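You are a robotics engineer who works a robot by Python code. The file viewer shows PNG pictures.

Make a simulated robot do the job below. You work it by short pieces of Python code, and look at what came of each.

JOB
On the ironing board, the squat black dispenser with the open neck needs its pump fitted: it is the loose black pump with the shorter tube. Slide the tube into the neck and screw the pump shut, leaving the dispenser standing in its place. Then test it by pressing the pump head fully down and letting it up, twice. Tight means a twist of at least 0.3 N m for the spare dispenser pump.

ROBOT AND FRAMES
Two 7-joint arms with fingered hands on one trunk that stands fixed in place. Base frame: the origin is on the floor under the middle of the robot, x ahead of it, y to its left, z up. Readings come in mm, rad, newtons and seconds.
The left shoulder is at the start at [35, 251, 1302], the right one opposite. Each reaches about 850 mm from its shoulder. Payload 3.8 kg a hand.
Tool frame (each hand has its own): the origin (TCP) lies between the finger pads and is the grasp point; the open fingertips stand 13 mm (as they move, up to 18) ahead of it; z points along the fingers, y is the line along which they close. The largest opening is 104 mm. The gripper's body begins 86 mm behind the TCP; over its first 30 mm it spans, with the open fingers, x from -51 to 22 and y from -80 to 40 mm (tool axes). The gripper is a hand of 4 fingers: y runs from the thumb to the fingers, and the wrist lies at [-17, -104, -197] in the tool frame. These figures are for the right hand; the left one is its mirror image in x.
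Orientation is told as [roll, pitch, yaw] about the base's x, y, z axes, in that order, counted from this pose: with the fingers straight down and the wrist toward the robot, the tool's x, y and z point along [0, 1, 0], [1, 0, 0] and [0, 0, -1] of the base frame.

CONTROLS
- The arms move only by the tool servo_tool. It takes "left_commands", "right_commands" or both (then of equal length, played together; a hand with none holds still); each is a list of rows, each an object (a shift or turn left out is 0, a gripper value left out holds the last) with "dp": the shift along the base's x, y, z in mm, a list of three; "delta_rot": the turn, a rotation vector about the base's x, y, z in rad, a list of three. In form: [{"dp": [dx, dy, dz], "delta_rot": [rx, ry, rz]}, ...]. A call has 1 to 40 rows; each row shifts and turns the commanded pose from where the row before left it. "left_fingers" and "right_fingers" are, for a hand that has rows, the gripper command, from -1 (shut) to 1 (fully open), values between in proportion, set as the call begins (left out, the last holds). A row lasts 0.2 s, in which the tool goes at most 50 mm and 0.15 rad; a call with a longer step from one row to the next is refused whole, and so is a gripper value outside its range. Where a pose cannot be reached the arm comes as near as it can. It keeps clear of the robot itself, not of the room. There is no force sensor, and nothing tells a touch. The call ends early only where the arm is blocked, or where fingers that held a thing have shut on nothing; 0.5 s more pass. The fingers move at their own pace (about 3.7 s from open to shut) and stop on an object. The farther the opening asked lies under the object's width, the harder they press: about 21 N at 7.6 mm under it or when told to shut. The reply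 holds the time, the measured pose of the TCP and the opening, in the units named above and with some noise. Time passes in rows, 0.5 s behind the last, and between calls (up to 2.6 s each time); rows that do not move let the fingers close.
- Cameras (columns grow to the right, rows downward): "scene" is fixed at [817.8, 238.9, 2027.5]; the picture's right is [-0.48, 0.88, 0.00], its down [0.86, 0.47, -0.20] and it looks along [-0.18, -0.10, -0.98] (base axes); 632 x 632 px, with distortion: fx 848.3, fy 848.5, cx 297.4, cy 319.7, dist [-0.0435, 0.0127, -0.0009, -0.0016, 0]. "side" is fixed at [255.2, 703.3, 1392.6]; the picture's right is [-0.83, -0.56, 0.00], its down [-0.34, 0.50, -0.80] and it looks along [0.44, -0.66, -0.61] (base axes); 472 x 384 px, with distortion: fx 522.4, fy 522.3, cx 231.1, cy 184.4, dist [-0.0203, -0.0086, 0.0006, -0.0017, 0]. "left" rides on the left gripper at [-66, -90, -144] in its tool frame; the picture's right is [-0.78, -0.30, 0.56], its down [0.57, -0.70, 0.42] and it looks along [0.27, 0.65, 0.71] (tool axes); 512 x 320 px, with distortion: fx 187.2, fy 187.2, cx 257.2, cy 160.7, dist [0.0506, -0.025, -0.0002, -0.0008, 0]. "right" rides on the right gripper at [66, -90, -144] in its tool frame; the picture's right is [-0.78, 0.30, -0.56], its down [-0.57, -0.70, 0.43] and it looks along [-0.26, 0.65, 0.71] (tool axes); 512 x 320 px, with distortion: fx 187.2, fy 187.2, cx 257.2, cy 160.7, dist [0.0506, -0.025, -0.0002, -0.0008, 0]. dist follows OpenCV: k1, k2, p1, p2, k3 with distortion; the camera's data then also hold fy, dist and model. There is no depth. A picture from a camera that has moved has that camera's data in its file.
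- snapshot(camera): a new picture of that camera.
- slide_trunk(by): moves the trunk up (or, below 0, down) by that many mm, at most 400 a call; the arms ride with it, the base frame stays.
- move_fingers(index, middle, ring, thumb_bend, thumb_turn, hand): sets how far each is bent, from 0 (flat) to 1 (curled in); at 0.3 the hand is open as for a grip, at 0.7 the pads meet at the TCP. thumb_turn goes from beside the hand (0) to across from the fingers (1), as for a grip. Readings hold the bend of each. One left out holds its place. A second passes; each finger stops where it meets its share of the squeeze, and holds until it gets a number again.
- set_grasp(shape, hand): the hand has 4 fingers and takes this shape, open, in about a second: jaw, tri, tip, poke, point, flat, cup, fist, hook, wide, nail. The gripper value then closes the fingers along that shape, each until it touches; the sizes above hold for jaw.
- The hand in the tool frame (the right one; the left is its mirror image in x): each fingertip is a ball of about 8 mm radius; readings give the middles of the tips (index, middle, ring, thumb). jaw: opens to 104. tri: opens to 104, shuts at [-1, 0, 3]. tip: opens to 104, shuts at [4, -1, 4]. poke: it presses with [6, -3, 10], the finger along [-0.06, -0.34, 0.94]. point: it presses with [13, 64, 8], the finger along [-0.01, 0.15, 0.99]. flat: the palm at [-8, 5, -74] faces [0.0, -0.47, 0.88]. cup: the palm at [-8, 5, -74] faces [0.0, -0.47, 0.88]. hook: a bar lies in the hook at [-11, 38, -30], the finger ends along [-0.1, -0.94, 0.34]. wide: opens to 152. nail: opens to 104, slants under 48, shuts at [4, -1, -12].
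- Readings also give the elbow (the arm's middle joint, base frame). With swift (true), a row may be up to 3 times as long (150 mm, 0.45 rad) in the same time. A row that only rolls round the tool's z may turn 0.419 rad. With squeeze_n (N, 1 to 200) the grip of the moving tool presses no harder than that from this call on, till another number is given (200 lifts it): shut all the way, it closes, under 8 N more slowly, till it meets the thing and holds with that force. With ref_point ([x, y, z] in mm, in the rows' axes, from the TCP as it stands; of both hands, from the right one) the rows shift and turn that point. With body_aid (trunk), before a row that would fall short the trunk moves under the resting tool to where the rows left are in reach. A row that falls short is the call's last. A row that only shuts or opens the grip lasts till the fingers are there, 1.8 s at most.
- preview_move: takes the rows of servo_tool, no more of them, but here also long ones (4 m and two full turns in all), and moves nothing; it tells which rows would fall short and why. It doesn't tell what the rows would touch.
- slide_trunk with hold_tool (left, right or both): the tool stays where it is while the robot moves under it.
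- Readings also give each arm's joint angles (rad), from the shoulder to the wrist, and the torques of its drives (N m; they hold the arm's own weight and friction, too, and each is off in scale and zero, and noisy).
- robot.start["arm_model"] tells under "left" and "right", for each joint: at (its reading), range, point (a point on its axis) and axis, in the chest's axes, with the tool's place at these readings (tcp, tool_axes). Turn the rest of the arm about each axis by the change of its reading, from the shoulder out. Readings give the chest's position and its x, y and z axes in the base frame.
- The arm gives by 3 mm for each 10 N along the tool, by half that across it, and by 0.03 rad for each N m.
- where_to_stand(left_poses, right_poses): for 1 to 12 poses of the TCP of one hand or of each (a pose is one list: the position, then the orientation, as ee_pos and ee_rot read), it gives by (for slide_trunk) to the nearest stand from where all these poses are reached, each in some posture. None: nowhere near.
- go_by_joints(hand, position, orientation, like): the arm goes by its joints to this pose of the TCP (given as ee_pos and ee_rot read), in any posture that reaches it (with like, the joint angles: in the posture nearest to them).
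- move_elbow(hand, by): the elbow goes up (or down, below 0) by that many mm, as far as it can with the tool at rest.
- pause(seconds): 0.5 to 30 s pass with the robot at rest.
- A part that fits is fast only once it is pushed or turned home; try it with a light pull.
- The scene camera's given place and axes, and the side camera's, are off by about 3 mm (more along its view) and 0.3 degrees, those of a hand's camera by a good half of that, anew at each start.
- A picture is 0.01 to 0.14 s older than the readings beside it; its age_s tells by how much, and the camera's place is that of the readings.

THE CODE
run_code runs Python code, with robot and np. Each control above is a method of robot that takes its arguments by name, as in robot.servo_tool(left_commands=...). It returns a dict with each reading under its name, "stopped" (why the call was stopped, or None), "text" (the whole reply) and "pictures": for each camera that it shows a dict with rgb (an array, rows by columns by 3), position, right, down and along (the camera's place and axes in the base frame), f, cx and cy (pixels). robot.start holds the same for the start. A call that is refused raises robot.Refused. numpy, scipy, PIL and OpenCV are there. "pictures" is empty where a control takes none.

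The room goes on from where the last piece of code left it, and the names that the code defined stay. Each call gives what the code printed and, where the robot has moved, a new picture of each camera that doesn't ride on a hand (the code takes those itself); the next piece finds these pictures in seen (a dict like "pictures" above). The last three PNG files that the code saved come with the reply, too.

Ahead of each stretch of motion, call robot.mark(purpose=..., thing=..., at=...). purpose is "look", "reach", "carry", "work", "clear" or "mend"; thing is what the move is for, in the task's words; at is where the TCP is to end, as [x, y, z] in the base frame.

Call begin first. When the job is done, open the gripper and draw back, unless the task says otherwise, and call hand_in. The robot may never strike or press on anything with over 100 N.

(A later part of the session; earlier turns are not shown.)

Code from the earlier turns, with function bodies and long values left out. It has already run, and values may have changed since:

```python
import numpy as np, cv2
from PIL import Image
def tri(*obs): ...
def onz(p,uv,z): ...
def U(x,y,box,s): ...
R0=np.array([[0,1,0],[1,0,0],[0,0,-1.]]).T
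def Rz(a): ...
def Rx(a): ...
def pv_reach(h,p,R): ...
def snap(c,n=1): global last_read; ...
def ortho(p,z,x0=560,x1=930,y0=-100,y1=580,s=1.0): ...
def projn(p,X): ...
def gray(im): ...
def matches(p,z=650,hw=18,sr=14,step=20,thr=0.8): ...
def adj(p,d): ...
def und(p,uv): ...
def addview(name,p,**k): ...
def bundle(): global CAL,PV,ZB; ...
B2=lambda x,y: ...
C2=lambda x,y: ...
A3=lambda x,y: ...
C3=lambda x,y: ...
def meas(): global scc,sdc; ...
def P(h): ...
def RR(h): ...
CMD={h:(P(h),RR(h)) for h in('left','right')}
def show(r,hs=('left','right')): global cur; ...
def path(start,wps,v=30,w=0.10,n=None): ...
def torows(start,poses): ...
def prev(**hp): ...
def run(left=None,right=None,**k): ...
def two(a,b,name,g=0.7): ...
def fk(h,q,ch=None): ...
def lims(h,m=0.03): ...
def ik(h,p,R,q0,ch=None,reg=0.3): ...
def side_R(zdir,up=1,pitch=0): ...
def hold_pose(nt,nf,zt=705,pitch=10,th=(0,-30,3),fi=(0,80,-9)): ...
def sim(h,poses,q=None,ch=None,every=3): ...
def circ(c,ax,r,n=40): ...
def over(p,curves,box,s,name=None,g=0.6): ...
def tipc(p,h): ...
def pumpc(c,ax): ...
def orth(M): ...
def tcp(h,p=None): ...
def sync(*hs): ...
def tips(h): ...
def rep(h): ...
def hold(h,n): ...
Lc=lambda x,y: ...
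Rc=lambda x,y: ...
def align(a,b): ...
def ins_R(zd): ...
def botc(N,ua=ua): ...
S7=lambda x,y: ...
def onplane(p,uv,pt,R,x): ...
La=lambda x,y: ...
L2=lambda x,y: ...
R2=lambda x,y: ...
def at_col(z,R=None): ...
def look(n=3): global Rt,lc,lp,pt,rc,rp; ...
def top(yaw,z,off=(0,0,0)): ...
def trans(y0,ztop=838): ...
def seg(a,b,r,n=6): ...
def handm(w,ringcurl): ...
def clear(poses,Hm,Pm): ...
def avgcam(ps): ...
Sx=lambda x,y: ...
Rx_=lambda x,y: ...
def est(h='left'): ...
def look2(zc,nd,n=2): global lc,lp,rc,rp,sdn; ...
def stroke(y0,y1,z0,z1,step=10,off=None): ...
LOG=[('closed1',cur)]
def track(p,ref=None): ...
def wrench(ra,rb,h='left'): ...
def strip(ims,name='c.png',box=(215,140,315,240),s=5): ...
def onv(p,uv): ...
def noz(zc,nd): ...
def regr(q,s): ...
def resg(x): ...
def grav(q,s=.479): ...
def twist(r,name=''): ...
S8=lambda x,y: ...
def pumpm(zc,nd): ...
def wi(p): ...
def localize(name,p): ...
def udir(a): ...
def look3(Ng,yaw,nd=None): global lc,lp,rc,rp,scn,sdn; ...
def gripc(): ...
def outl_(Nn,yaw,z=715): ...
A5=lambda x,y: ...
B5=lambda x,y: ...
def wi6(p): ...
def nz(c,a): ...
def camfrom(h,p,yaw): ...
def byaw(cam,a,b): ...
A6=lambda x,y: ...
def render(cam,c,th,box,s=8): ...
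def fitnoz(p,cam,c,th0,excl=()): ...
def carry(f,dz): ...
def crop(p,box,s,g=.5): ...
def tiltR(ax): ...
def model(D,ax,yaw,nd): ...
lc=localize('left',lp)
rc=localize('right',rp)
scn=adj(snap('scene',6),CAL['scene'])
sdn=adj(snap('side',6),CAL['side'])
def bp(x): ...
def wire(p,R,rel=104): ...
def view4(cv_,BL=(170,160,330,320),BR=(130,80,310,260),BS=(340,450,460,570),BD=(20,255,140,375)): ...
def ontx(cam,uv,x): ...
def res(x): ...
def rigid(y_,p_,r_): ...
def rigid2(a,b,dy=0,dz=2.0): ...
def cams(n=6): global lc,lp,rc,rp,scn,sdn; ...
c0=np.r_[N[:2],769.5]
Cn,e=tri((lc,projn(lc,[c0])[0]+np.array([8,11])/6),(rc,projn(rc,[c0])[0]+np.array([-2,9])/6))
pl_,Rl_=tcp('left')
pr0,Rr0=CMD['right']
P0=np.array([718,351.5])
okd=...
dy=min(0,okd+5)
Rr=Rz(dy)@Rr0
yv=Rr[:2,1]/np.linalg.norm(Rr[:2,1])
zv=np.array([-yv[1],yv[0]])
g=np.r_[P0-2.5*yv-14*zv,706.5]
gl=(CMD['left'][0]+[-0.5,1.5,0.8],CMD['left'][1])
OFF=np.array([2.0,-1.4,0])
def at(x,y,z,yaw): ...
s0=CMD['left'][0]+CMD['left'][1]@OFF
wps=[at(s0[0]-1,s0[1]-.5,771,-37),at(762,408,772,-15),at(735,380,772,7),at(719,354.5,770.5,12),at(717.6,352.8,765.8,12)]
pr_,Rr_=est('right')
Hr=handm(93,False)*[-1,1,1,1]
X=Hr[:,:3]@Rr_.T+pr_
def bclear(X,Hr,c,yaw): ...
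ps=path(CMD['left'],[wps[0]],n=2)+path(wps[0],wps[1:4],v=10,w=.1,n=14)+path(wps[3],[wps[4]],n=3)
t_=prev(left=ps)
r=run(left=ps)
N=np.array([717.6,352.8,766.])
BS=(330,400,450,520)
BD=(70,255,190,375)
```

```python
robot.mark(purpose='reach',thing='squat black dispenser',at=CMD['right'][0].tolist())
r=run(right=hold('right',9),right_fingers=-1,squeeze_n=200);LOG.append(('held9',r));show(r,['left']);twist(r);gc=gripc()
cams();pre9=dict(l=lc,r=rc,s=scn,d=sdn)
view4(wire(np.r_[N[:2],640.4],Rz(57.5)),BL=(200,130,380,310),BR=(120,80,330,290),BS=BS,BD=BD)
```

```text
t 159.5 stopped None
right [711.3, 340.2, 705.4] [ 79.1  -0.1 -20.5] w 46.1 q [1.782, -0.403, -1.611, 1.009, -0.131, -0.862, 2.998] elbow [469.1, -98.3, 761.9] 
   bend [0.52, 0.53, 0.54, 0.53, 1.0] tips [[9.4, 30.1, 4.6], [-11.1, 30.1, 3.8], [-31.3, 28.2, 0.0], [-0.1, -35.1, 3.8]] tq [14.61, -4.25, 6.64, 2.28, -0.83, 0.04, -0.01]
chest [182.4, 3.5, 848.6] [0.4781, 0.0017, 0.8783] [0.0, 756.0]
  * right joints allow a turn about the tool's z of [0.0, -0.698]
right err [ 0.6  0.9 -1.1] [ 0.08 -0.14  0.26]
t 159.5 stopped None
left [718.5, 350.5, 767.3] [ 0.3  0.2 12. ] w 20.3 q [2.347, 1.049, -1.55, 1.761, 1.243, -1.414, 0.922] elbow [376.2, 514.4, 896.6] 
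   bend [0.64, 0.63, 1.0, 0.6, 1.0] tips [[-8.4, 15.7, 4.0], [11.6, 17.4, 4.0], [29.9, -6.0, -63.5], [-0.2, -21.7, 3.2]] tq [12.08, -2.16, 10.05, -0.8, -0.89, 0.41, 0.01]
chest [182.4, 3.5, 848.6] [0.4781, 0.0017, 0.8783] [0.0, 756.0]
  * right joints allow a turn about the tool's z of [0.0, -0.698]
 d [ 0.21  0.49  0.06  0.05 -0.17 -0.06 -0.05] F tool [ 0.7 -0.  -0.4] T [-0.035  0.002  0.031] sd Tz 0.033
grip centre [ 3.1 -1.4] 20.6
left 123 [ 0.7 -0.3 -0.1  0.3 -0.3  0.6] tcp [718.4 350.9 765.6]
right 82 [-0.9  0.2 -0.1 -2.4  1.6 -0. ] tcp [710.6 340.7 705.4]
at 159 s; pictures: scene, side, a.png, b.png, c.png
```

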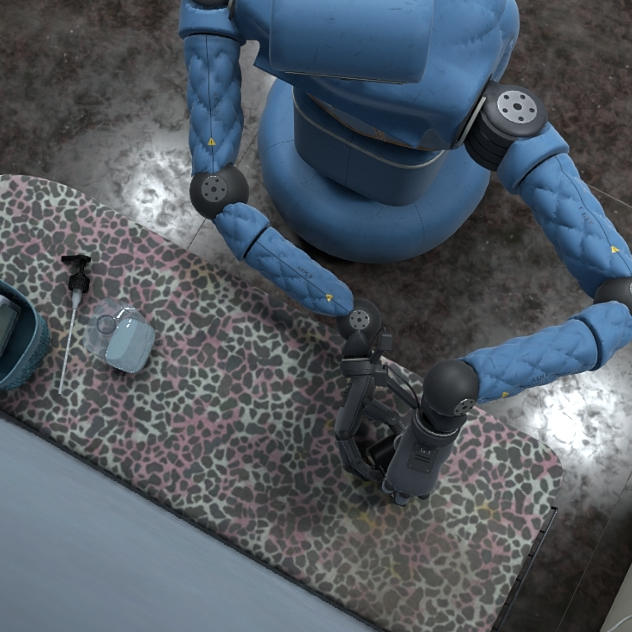

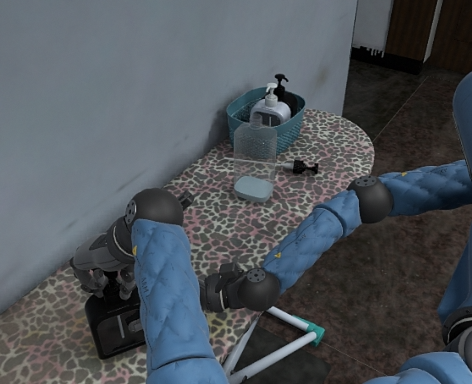

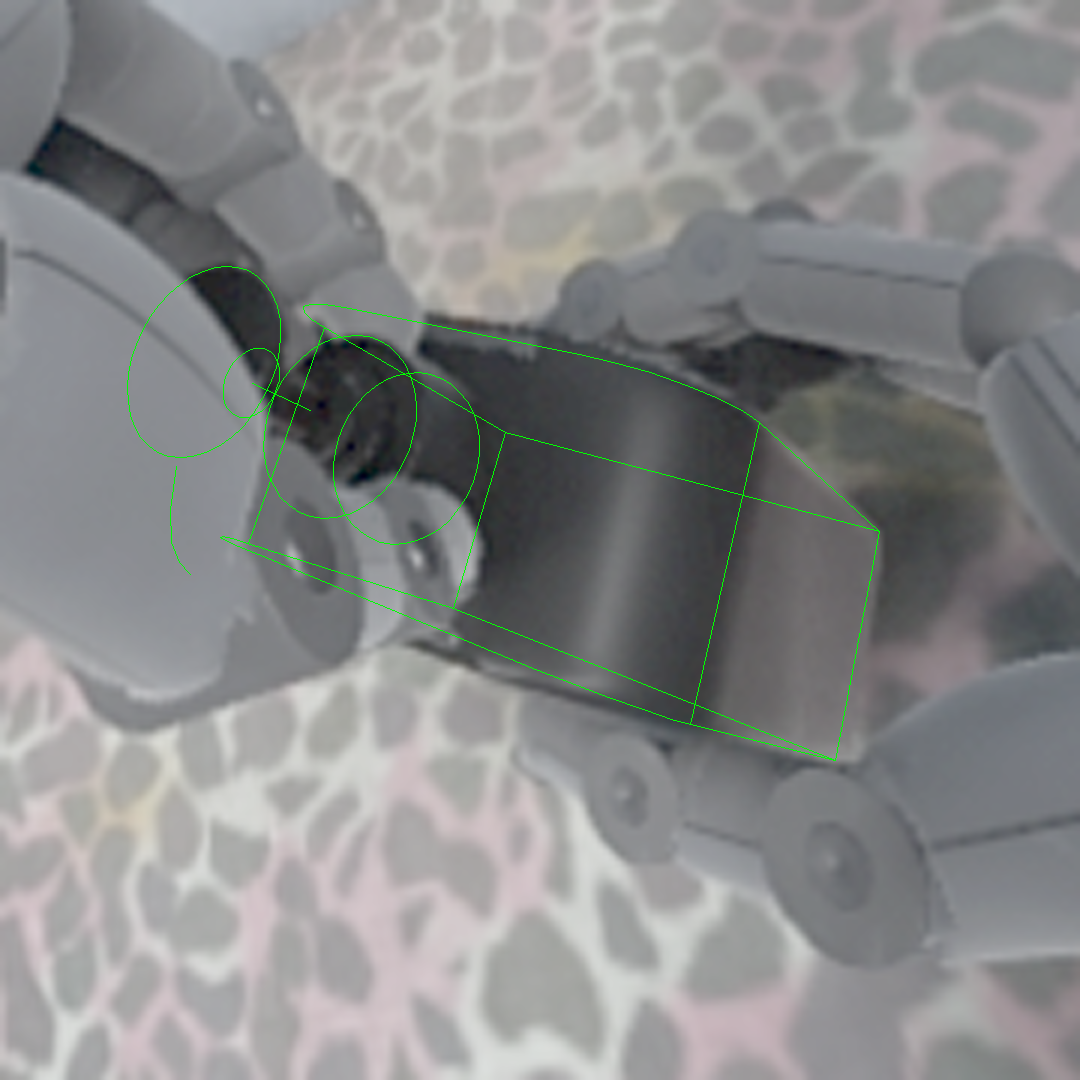

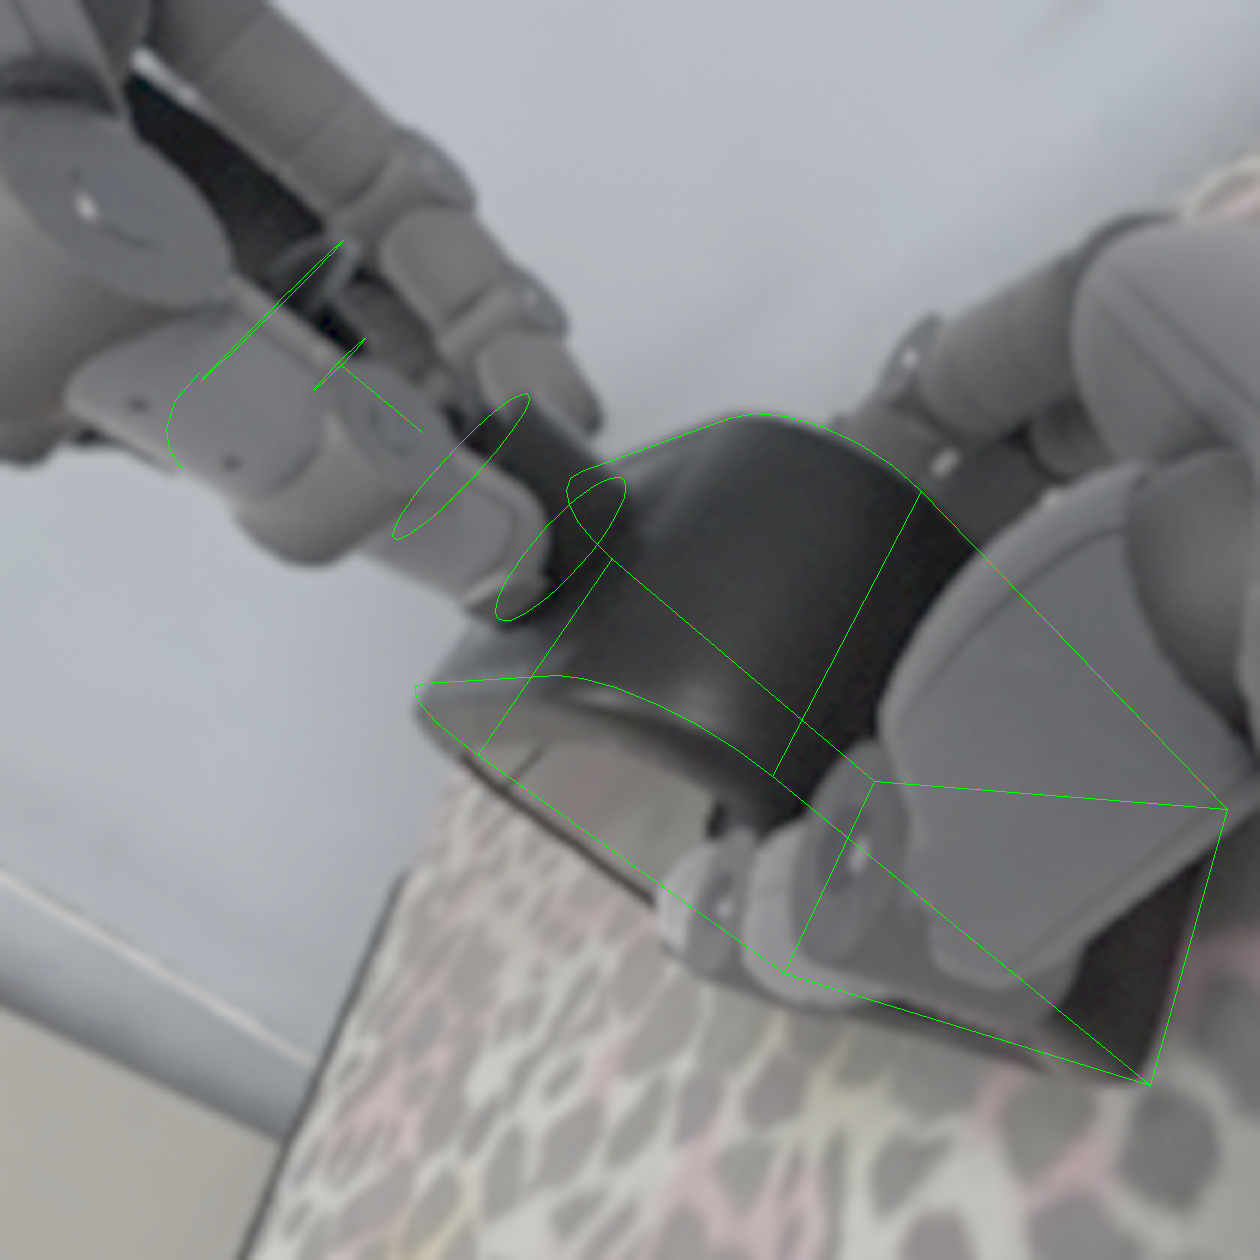

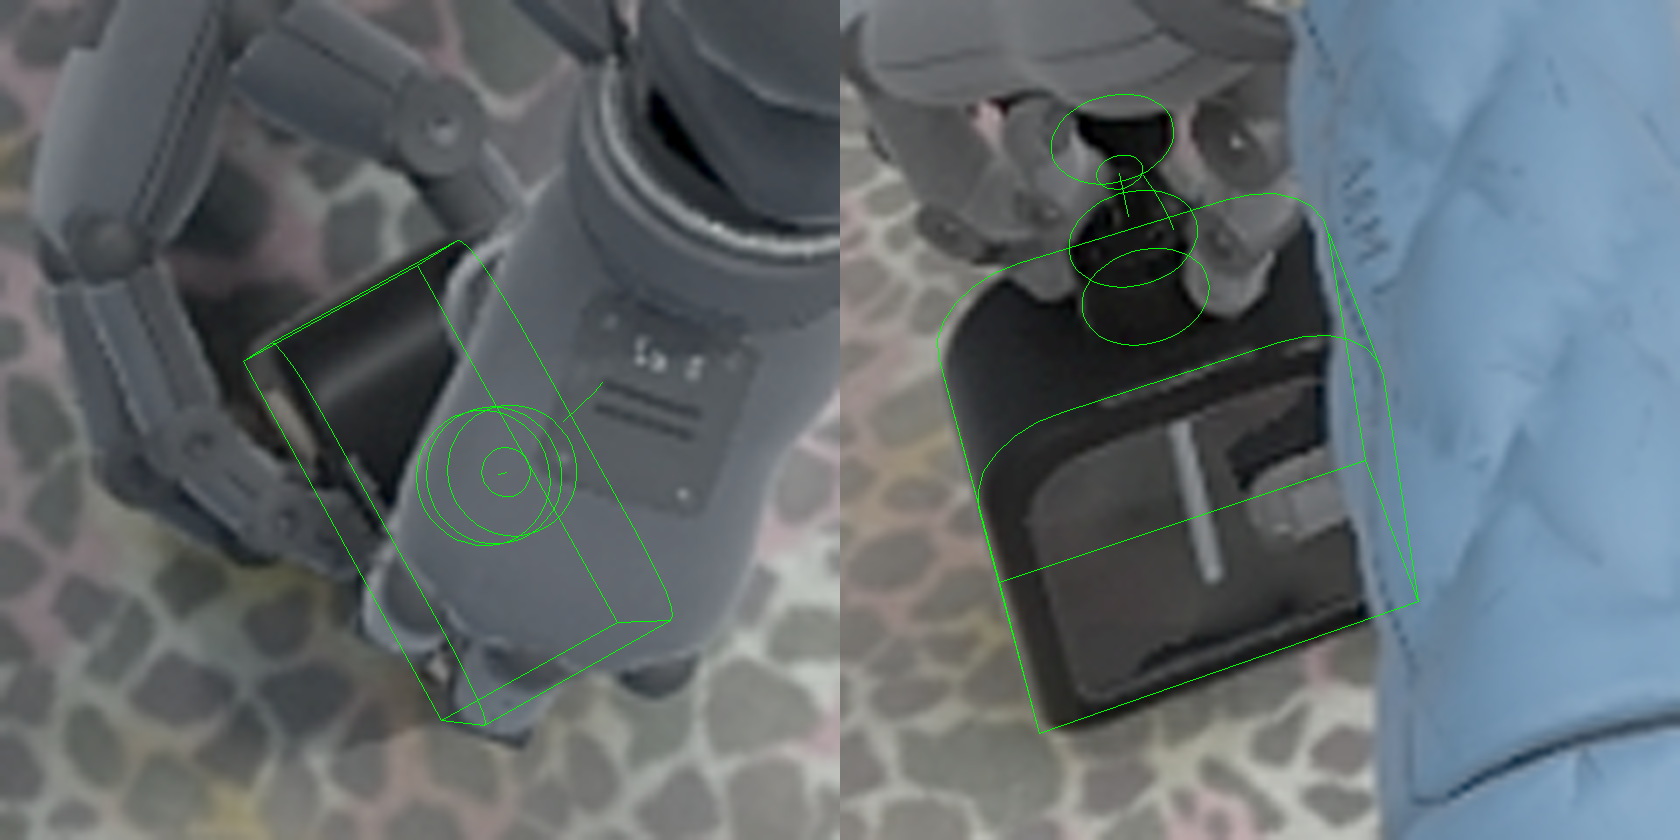

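```python
robot.mark(purpose='work',thing='black pump with the shorter tube',at=top(-10,765.8,OFF)[0].tolist())
r=run(left=stroke(12,-10,765.8,765.8,step=4));LOG.append(('9a',r));show(r,['right']);twist(r);gc=gripc()
cams();a9=dict(l=lc,r=rc,s=scn,d=sdn)
view4(wire(np.r_[N[:2],640.4],Rz(57.5),rel=95),BL=(200,130,380,310),BR=(120,80,330,290),BS=BS,BD=BD)
```

```text
t 161.5 stopped None
left [716.8, 350.7, 766.4] [ 0.   0.1 -9.8] w 20.2 q [2.292, 1.101, -1.48, 1.696, 1.435, -1.262, 0.452] elbow [364.3, 527.2, 883.5] 
   bend [0.63, 0.64, 1.0, 0.6, 0.98] tips [[-8.5, 17.5, 4.1], [11.2, 15.4, 4.4], [29.9, -6.0, -63.5], [-5.4, -21.5, 2.3]] tq [11.37, -3.06, 9.75, 0.09, 0.05, 0.46, -0.17]
chest [182.5, 3.5, 848.6] [0.4781, 0.0018, 0.8783] [0.0, 756.0]
  * left joints allow a turn about the tool's z of [1.745, -2.443]
left err [-1.8  0.1  0.6] [0.02 0.11 0.2 ]
t 161.5 stopped None
right [711.3, 339.9, 705.1] [ 79.1  -0.2 -21.3] w 46.3 q [1.778, -0.408, -1.609, 1.005, -0.134, -0.88, 3.0] elbow [469.9, -92.8, 761.1] 
   bend [0.52, 0.53, 0.55, 0.53, 1.0] tips [[9.4, 30.1, 4.6], [-10.8, 30.8, 2.6], [-31.3, 28.2, 0.0], [-0.1, -35.1, 3.8]] tq [14.81, -5.09, 7.07, 2.57, -1.06, 0.39, 0.05]
chest [182.5, 3.5, 848.6] [0.4781, 0.0018, 0.8783] [0.0, 756.0]
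  * left joints allow a turn about the tool's z of [1.745, -2.443]
 d [-0.28 -0.7  -0.39  0.75  0.36 -0.2  -0.23] F tool [-0.8 -1.4  0.6] T [0.017 0.013 0.282] sd Tz 0.034
grip centre [-0.6 -1.5] 20.6
left 160 [ 1.2  0.1 -1.  -0.6  0.1 -0.4] tcp [717.2 350.8 765.4]
right 88 [-1.   0.9  0.8 -1.2  1.8 -1.9] tcp [710.6 340.3 705.2]
at 161 s; pictures: scene, side, a.png, b.png, c.png
```

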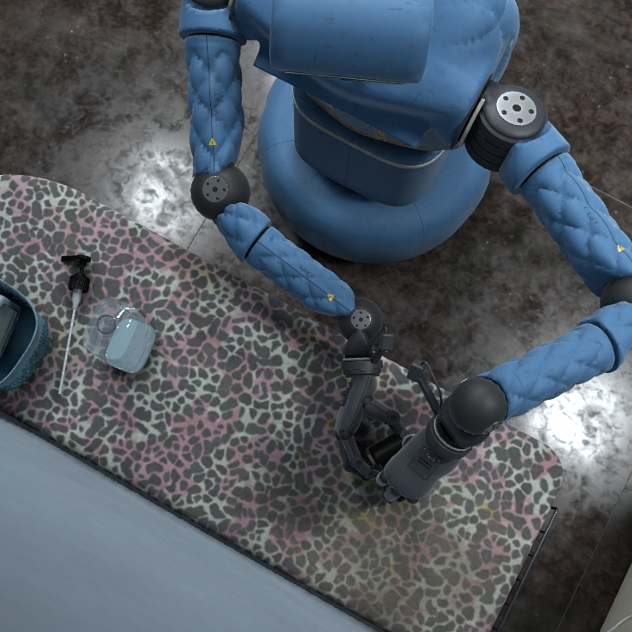

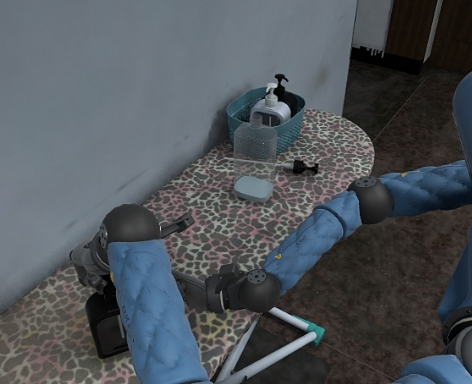

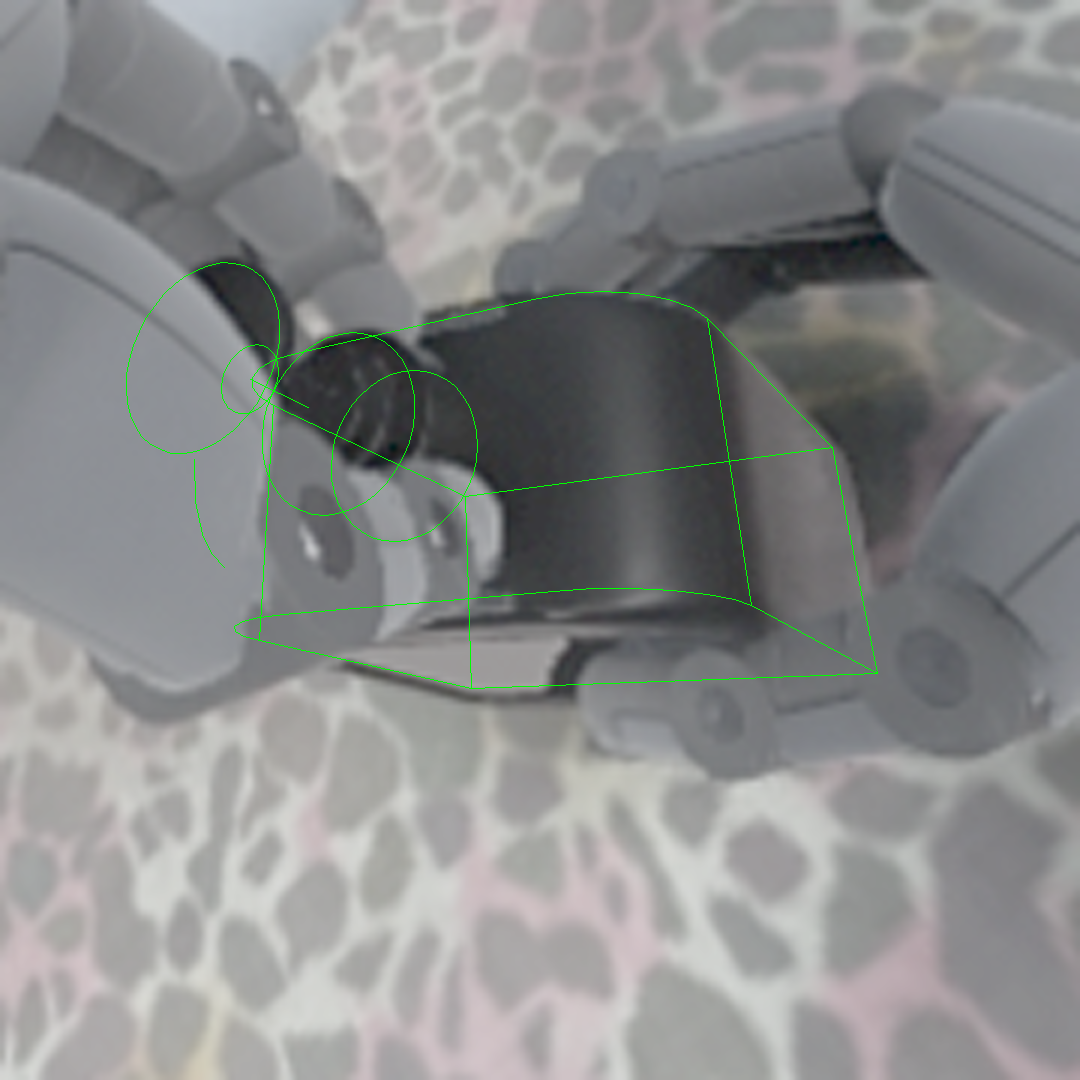

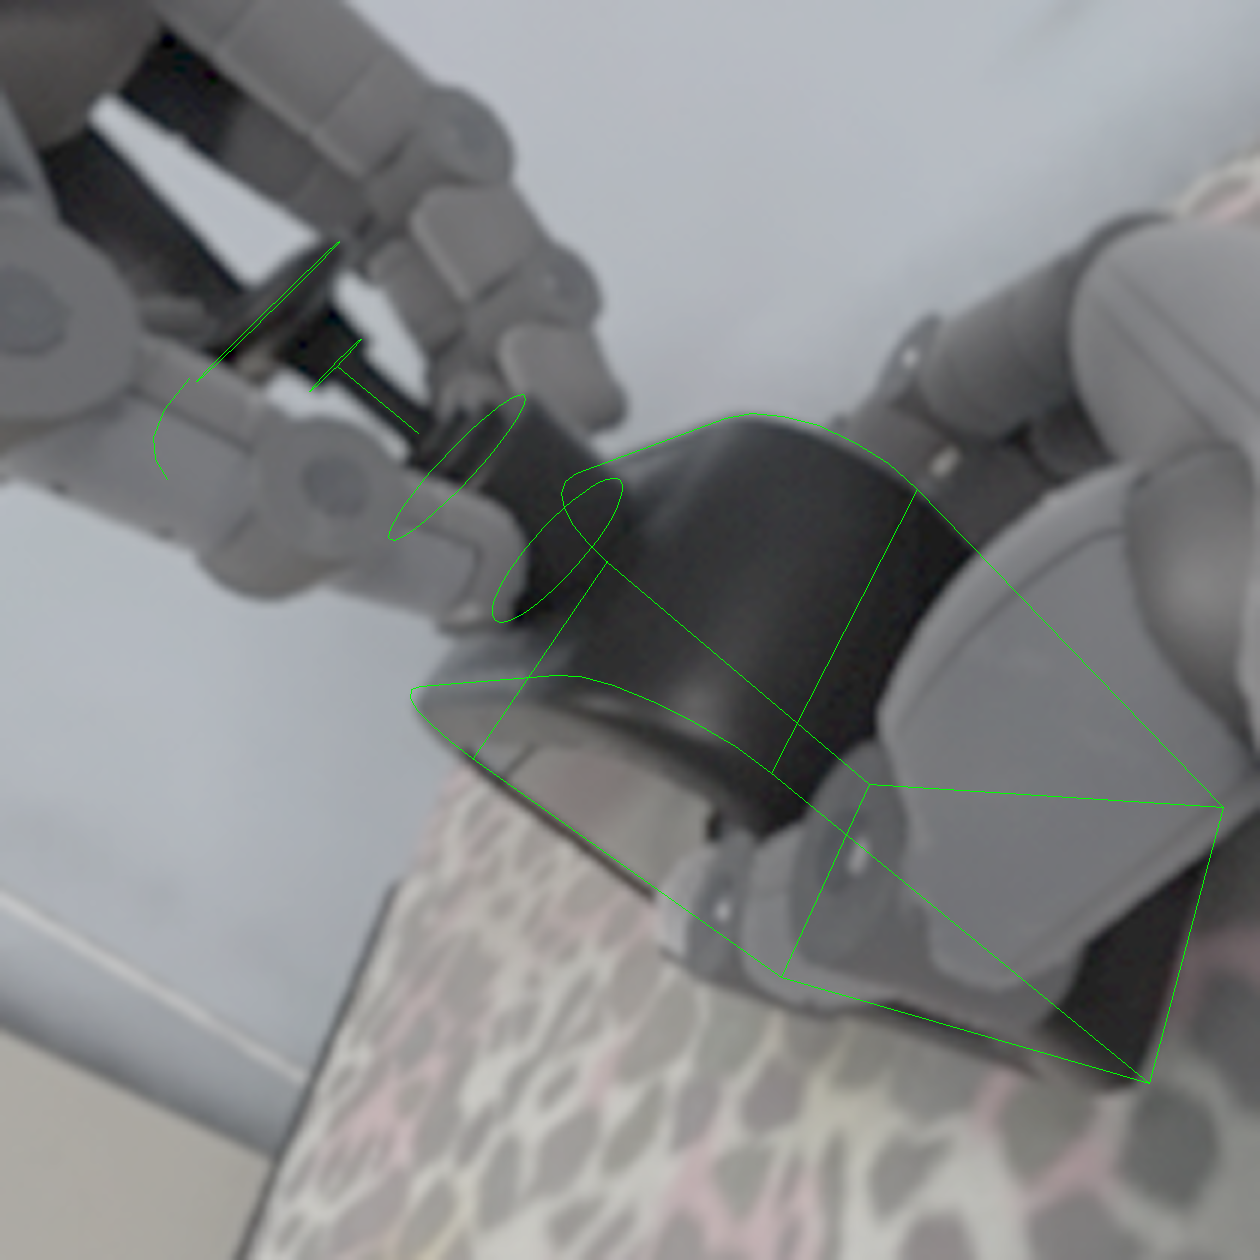

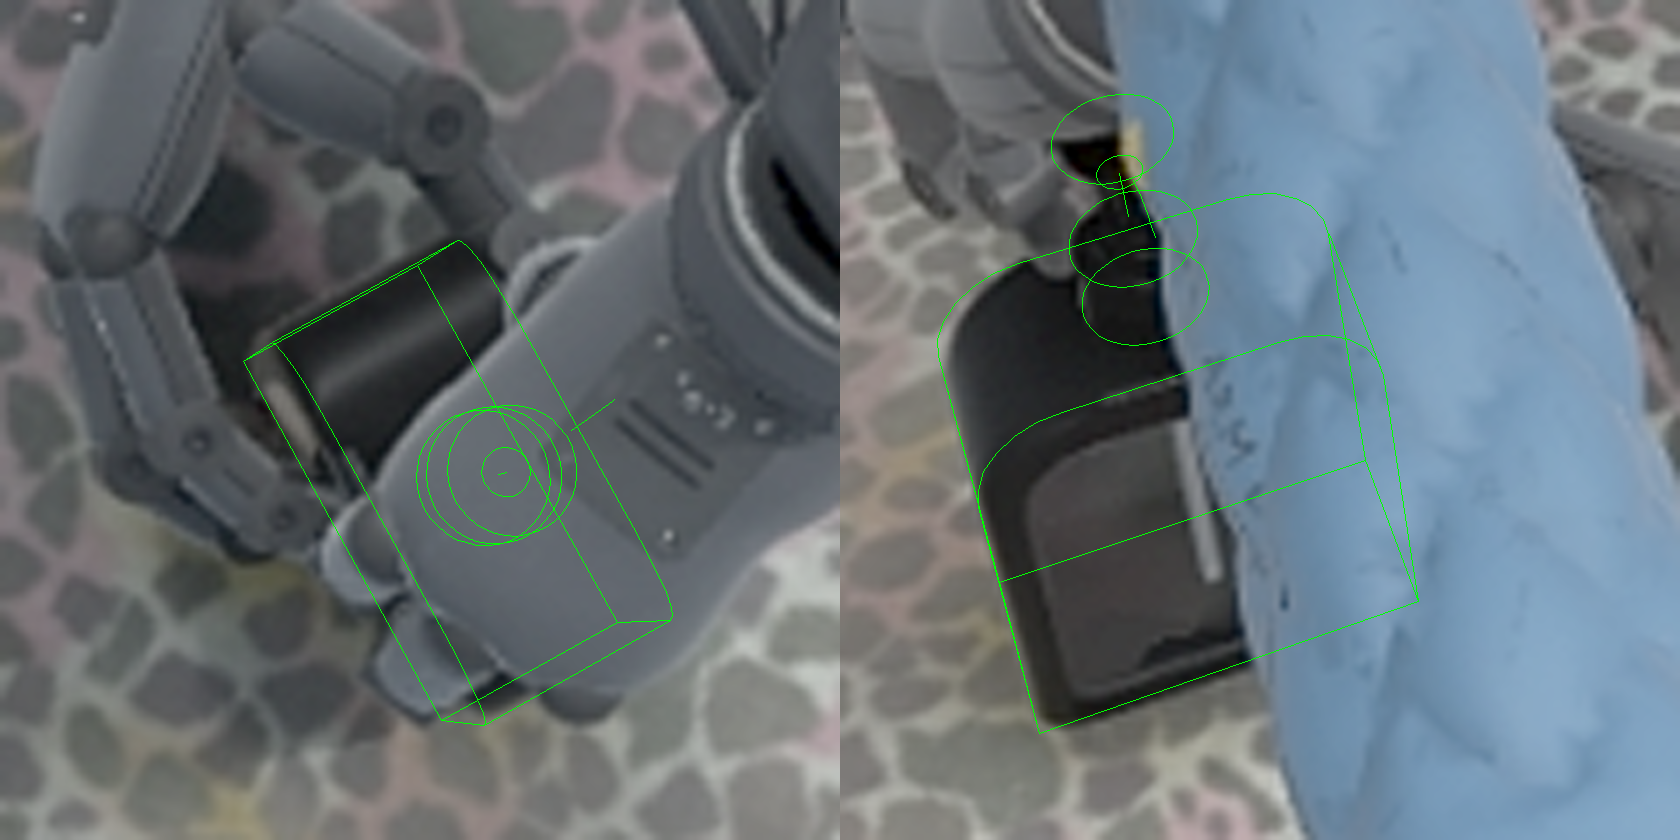

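```python
def stroke2(y0,y1,o1,step=4,z=765.8):
    global OFF
    n=int(np.ceil(abs(y1-y0)/step))+2
    sp=np.minimum(1,np.minimum(np.arange(n)+1,n-np.arange(n))/3.);u=np.cumsum(sp)/sp.sum()
    o0=OFF;OFF=np.array(o1,float)
    return [top(y0+(y1-y0)*f,z,o0+(OFF-o0)*min(1,2*f)) for f in u]
ps=stroke2(-10,-30,[3.0,-1.0,0])
robot.mark(purpose='work',thing='black pump with the shorter tube',at=ps[-1][0].tolist())
r=run(left=ps);LOG.append(('9b',r));show(r,['right']);twist(r);gc=gripc()
cams();b9=dict(l=lc,r=rc,s=scn,d=sdn)
view4(wire(np.r_[N[:2],640.4],Rz(56),rel=80),BL=(200,130,380,310),BR=(120,80,330,290),BS=BS,BD=BD)
```

```text
t 163.4 stopped None
left [716.8, 351.5, 768.9] [  0.2  -0.3 -30. ] w 18.9 q [2.267, 1.098, -1.449, 1.573, 1.679, -1.216, -0.033] elbow [362.8, 525.2, 879.5] 
   bend [0.62, 0.68, 1.0, 0.61, 1.0] tips [[-7.8, 18.7, 4.0], [10.7, 11.7, 2.4], [29.9, -6.0, -63.5], [6.8, -17.5, 0.7]] tq [10.91, -4.3, 10.33, 1.31, 2.14, 0.22, 0.02]
chest [182.8, 1.6, 848.2] [0.479, 0.0016, 0.8778] [0.0, 756.0]
  * left joints allow a turn about the tool's z of [1.396, -2.793]
left err [-0.2  1.8  3.1] [ 0.03 -0.41 -0.02]
t 163.4 stopped None
right [709.2, 339.0, 705.9] [ 79.6   0.2 -21.1] w 46.3 q [1.778, -0.401, -1.606, 1.021, -0.138, -0.883, 3.005] elbow [467.6, -95.5, 758.1] 
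   bend [0.53, 0.54, 0.55, 0.53, 1.0] tips [[9.7, 29.8, 4.6], [-10.8, 30.8, 2.6], [-31.5, 26.5, -0.1], [-0.2, -35.4, 3.2]] tq [14.41, -4.48, 6.22, 2.33, -0.59, 0.75, -0.16]
chest [182.8, 1.6, 848.2] [0.479, 0.0016, 0.8778] [0.0, 756.0]
  * left joints allow a turn about the tool's z of [1.396, -2.793]
 d [-0.94 -2.09  0.22  1.8   2.02 -0.49 -0.04] F tool [-7.5 -2.7 -0.3] T [-0.053 -0.071  0.394] sd Tz 0.034
grip centre [-4.7 -1.1] 20.0
left 206 [ 0.4  0.2 -0.1 -0.5 -0.4  0. ] tcp [717.4 351.2 766.7]
right 86 [-0.9 -0.2  0.7 -1.1  2.  -0.5] tcp [709.6 339.3 706.7]
at 163 s; pictures: scene, side, a.png, b.png, c.png
```

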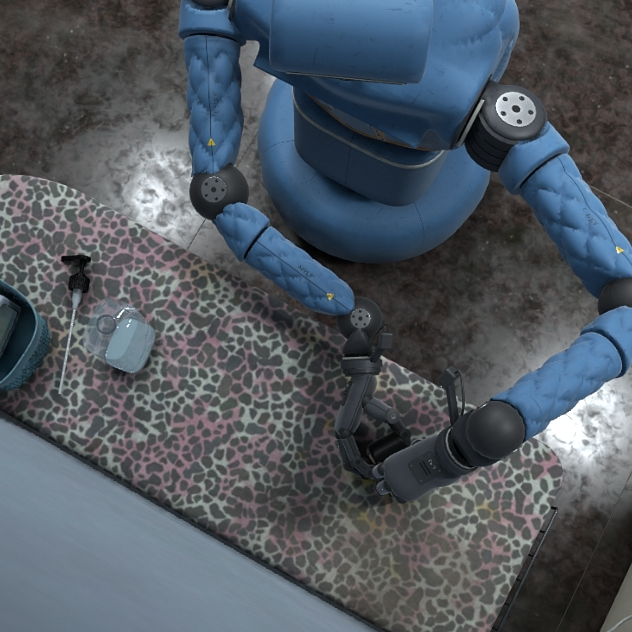

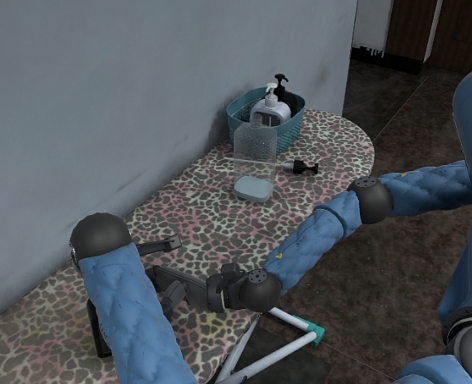

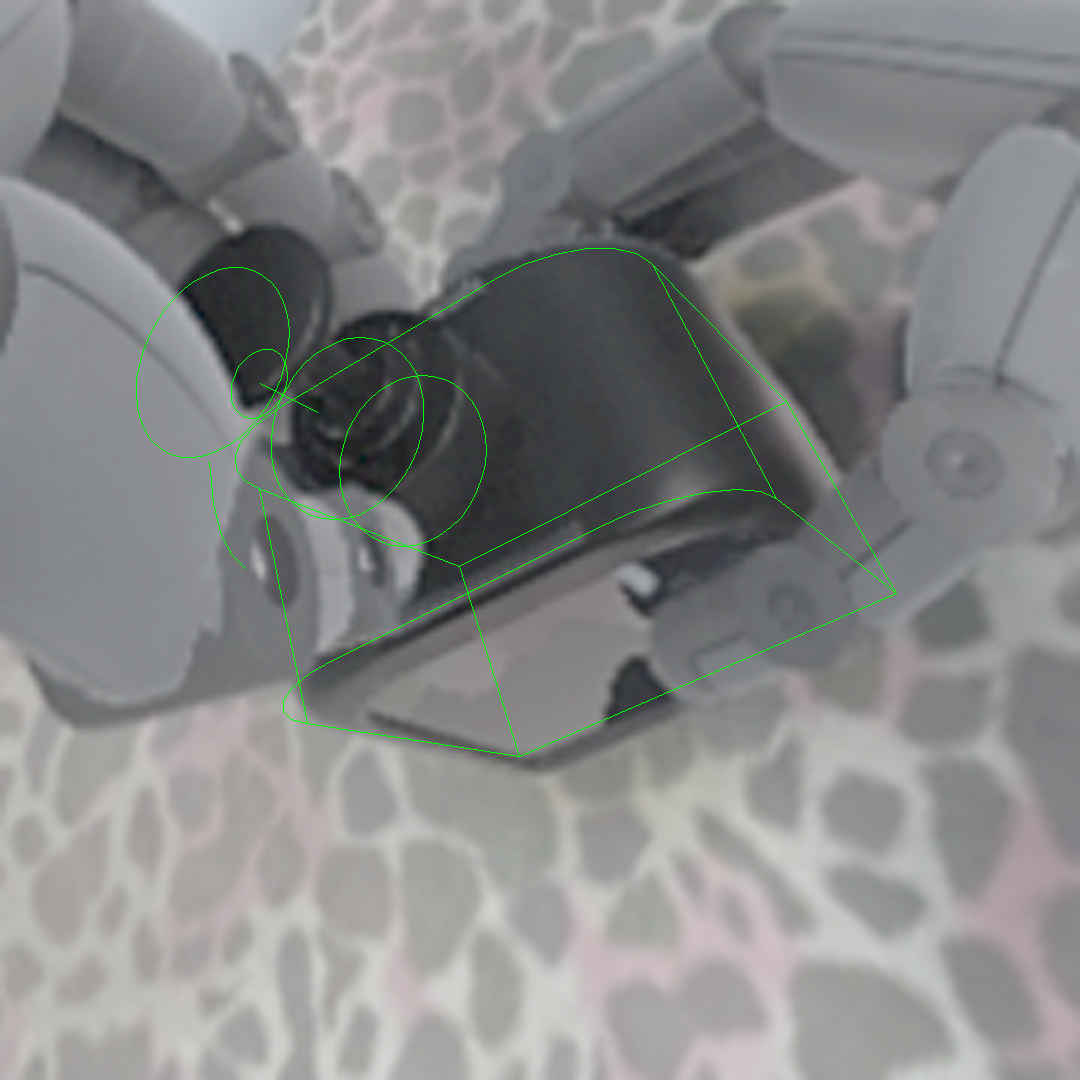

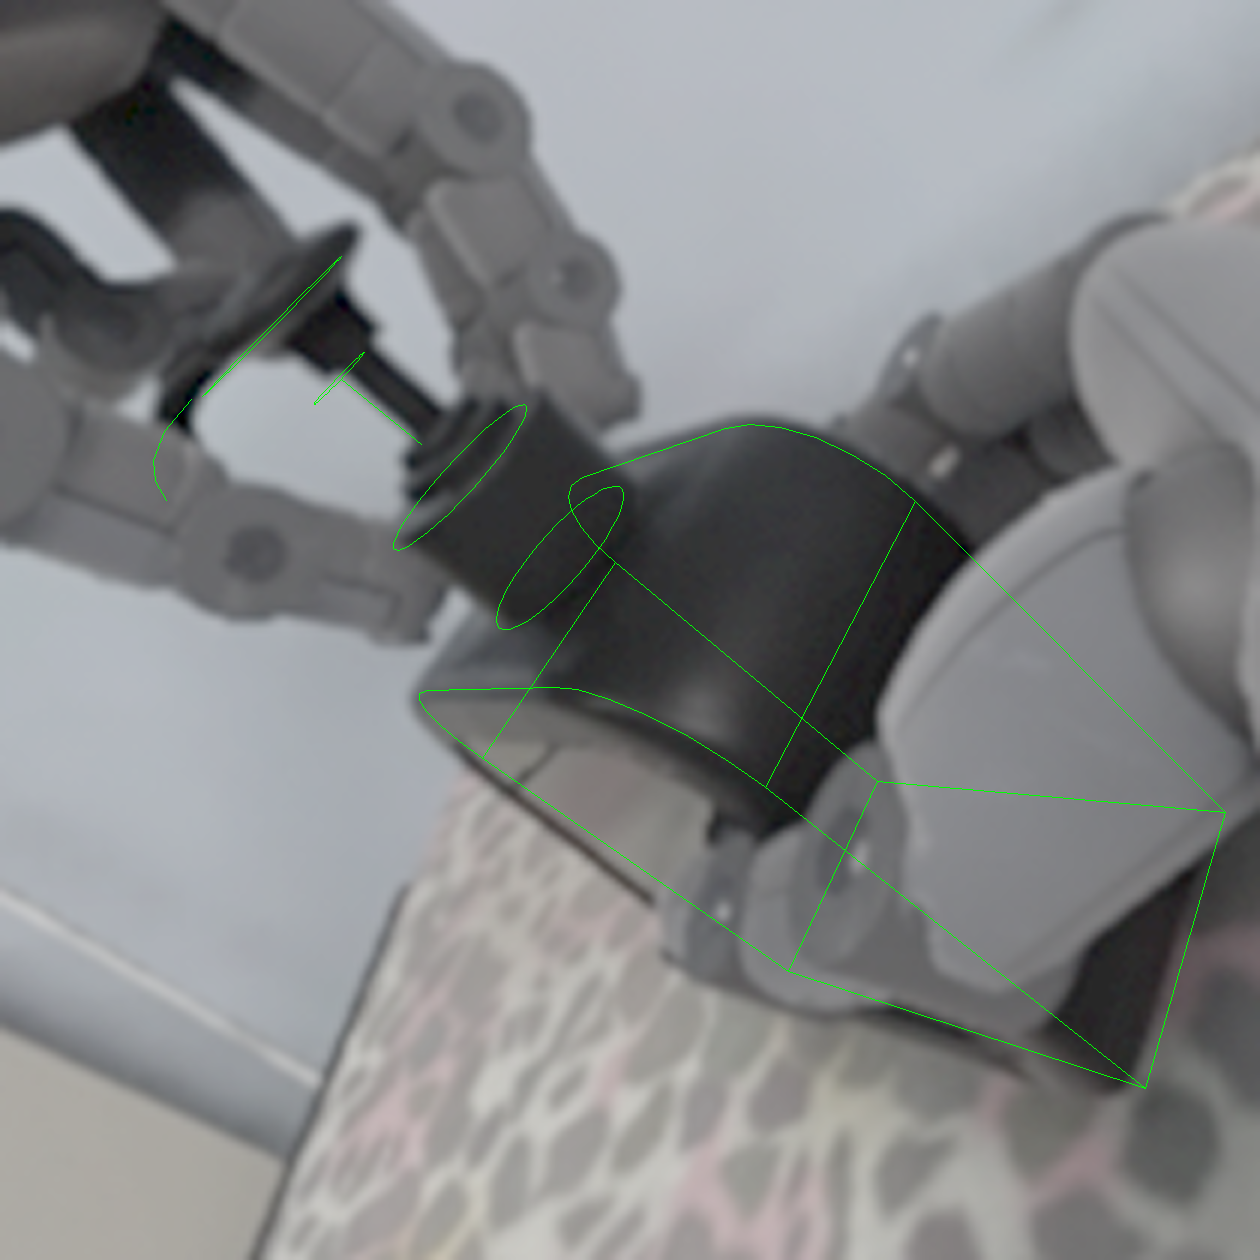

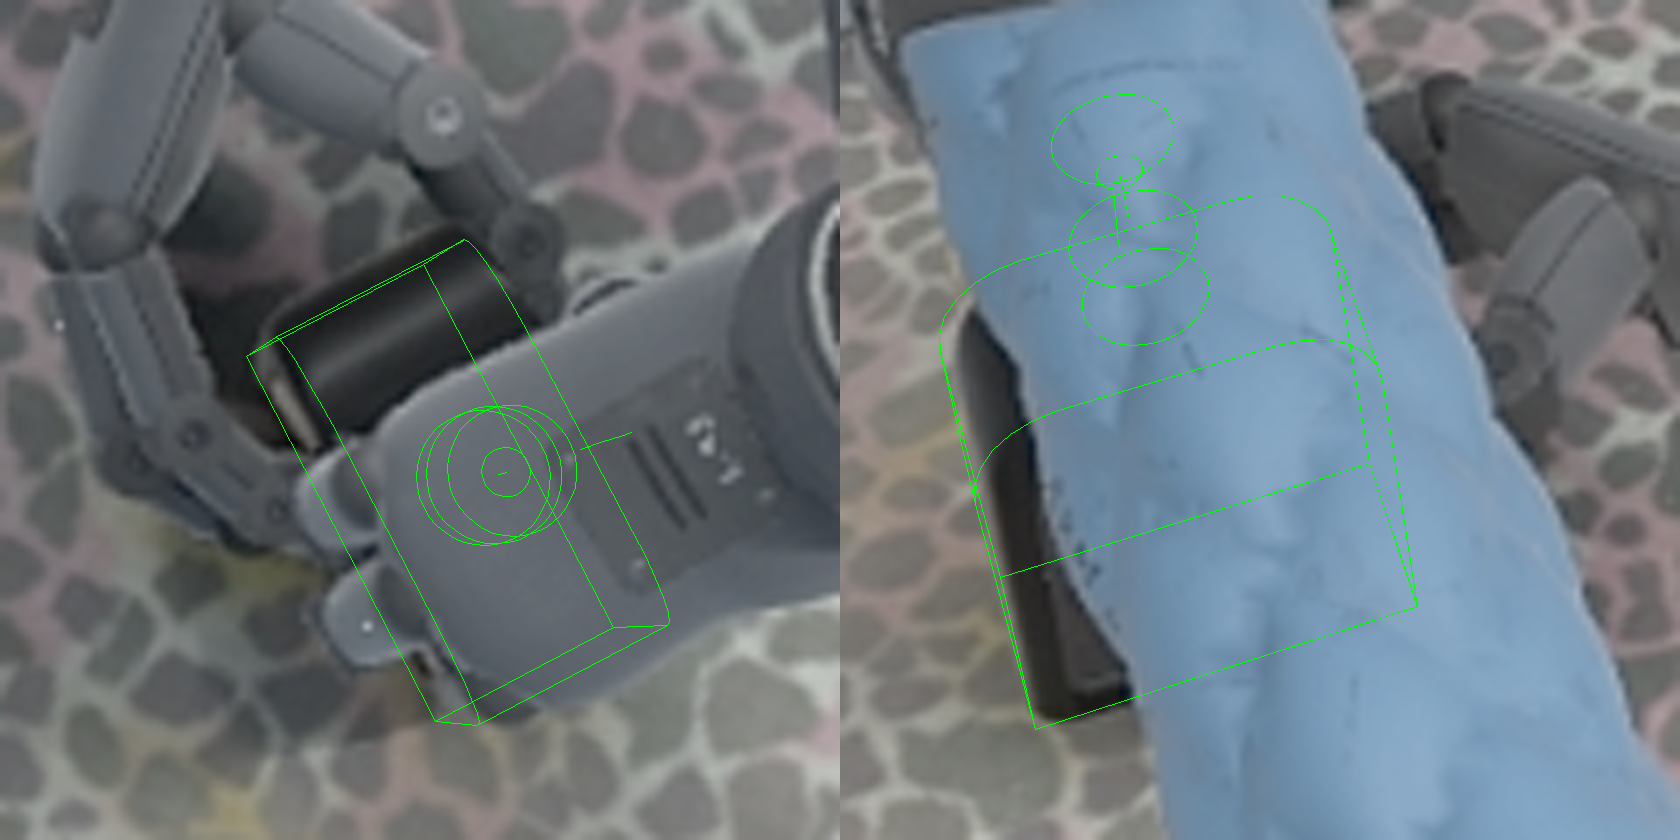

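```python
BL=(200,130,380,310);BR=(120,80,330,290)
D,e=tri((lc,U(256,316,BL,6)),(rc,U(283,293,BR,6)));Cc,e2=tri((lc,U(384,403,BL,6)),(rc,U(473,463,BR,6)));print(D,e,Cc,e2)
ax=(D-Cc)/np.linalg.norm(D-Cc);print(ax.round(3))
cv_=sum([model(D,ax,56,a)[4:6] for a in (120,135,150)],[])
over(lc,cv_,(215,155,285,225),14,'d.png',.35)
N=np.array([716.8,351.6,766.]);OFF=np.array([2.0,-0.5,0])
g0=top(-30,766,OFF)
ps=hold('left',4)+path(CMD['left'],[top(-15,766,OFF),top(12,766,OFF)],w=.15,n=8)
robot.mark(purpose='reach',thing='black pump with the shorter tube',at=ps[-1][0].tolist())
r=run(left=ps,left_fingers=0.05);LOG.append(('pre10',r));show(r,['right']);twist(r)
cams();p10=dict(l=lc,r=rc,s=scn,d=sdn)
cv_=wire(np.r_[N[:2],640.4],Rz(57),rel=80)
Image.fromarray(np.hstack([over(lc,cv_,BL,5,None,.4),over(rc,cv_,(120,80,300,260),5,None,.45)])).save('a.png')
Image.fromarray(np.hstack([over(scn,cv_,BS,7),over(sdn,cv_,BD,7,None,.35)])).save('c.png')
```

```text
[712.8 344.5 803.4] [0.1, 0.1] [712.6 346.4 770.5] [0.2, 0.2]
[ 0.006 -0.058  0.998]
t 167.3 stopped None
left [716.0, 350.0, 767.0] [ 0.   0.3 11.9] w 55.2 q [2.346, 1.052, -1.541, 1.77, 1.246, -1.419, 0.927] elbow [374.8, 519.5, 893.9] 
   bend [0.49, 0.49, 0.95, 0.49, 1.0] tips [[-10.3, 35.4, 3.6], [10.9, 35.1, 4.4], [29.4, -7.1, -54.1], [-0.2, -36.9, 2.8]] tq [11.56, -2.65, 9.96, -0.26, -0.45, 0.42, 0.0]
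chest [183.1, 1.6, 847.8] [0.4796, 0.0017, 0.8775] [0.0, 756.0]
  * left joints allow a turn about the tool's z of [2.094, -2.094]
left err [-1.7  0.3  1. ] [-0.06  0.28 -0.08]
t 167.3 stopped None
right [712.3, 341.4, 706.1] [ 79.2   0.2 -20.6] w 44.9 q [1.782, -0.401, -1.606, 1.014, -0.131, -0.869, 2.998] elbow [466.1, -95.0, 758.6] 
   bend [0.51, 0.52, 0.54, 0.57, 1.0] tips [[9.8, 31.7, 3.6], [-11.0, 30.7, 3.6], [-32.3, 28.4, -0.5], [-0.3, -34.2, 3.6]] tq [14.62, -3.91, 6.69, 2.1, -0.8, 0.08, -0.02]
chest [183.1, 1.6, 847.8] [0.4796, 0.0017, 0.8775] [0.0, 756.0]
  * left joints allow a turn about the tool's z of [2.094, -2.094]
 d [-0.25 -0.01 -0.01  0.6   0.27 -0.05 -0.06] F tool [-0.3 -1.4  0.1] T [-0.025 -0.002  0.065] sd Tz 0.033
left 117 [ 1.5  0.2  0.9 -1.9 -0.4  0.1] tcp [716.2 349.2 765.1]
right 84 [-0.   0.1  1.  -0.   1.5 -0.3] tcp [710.4 340.5 705.5]
at 167 s; pictures: scene, side, d.png, a.png, c.png
```

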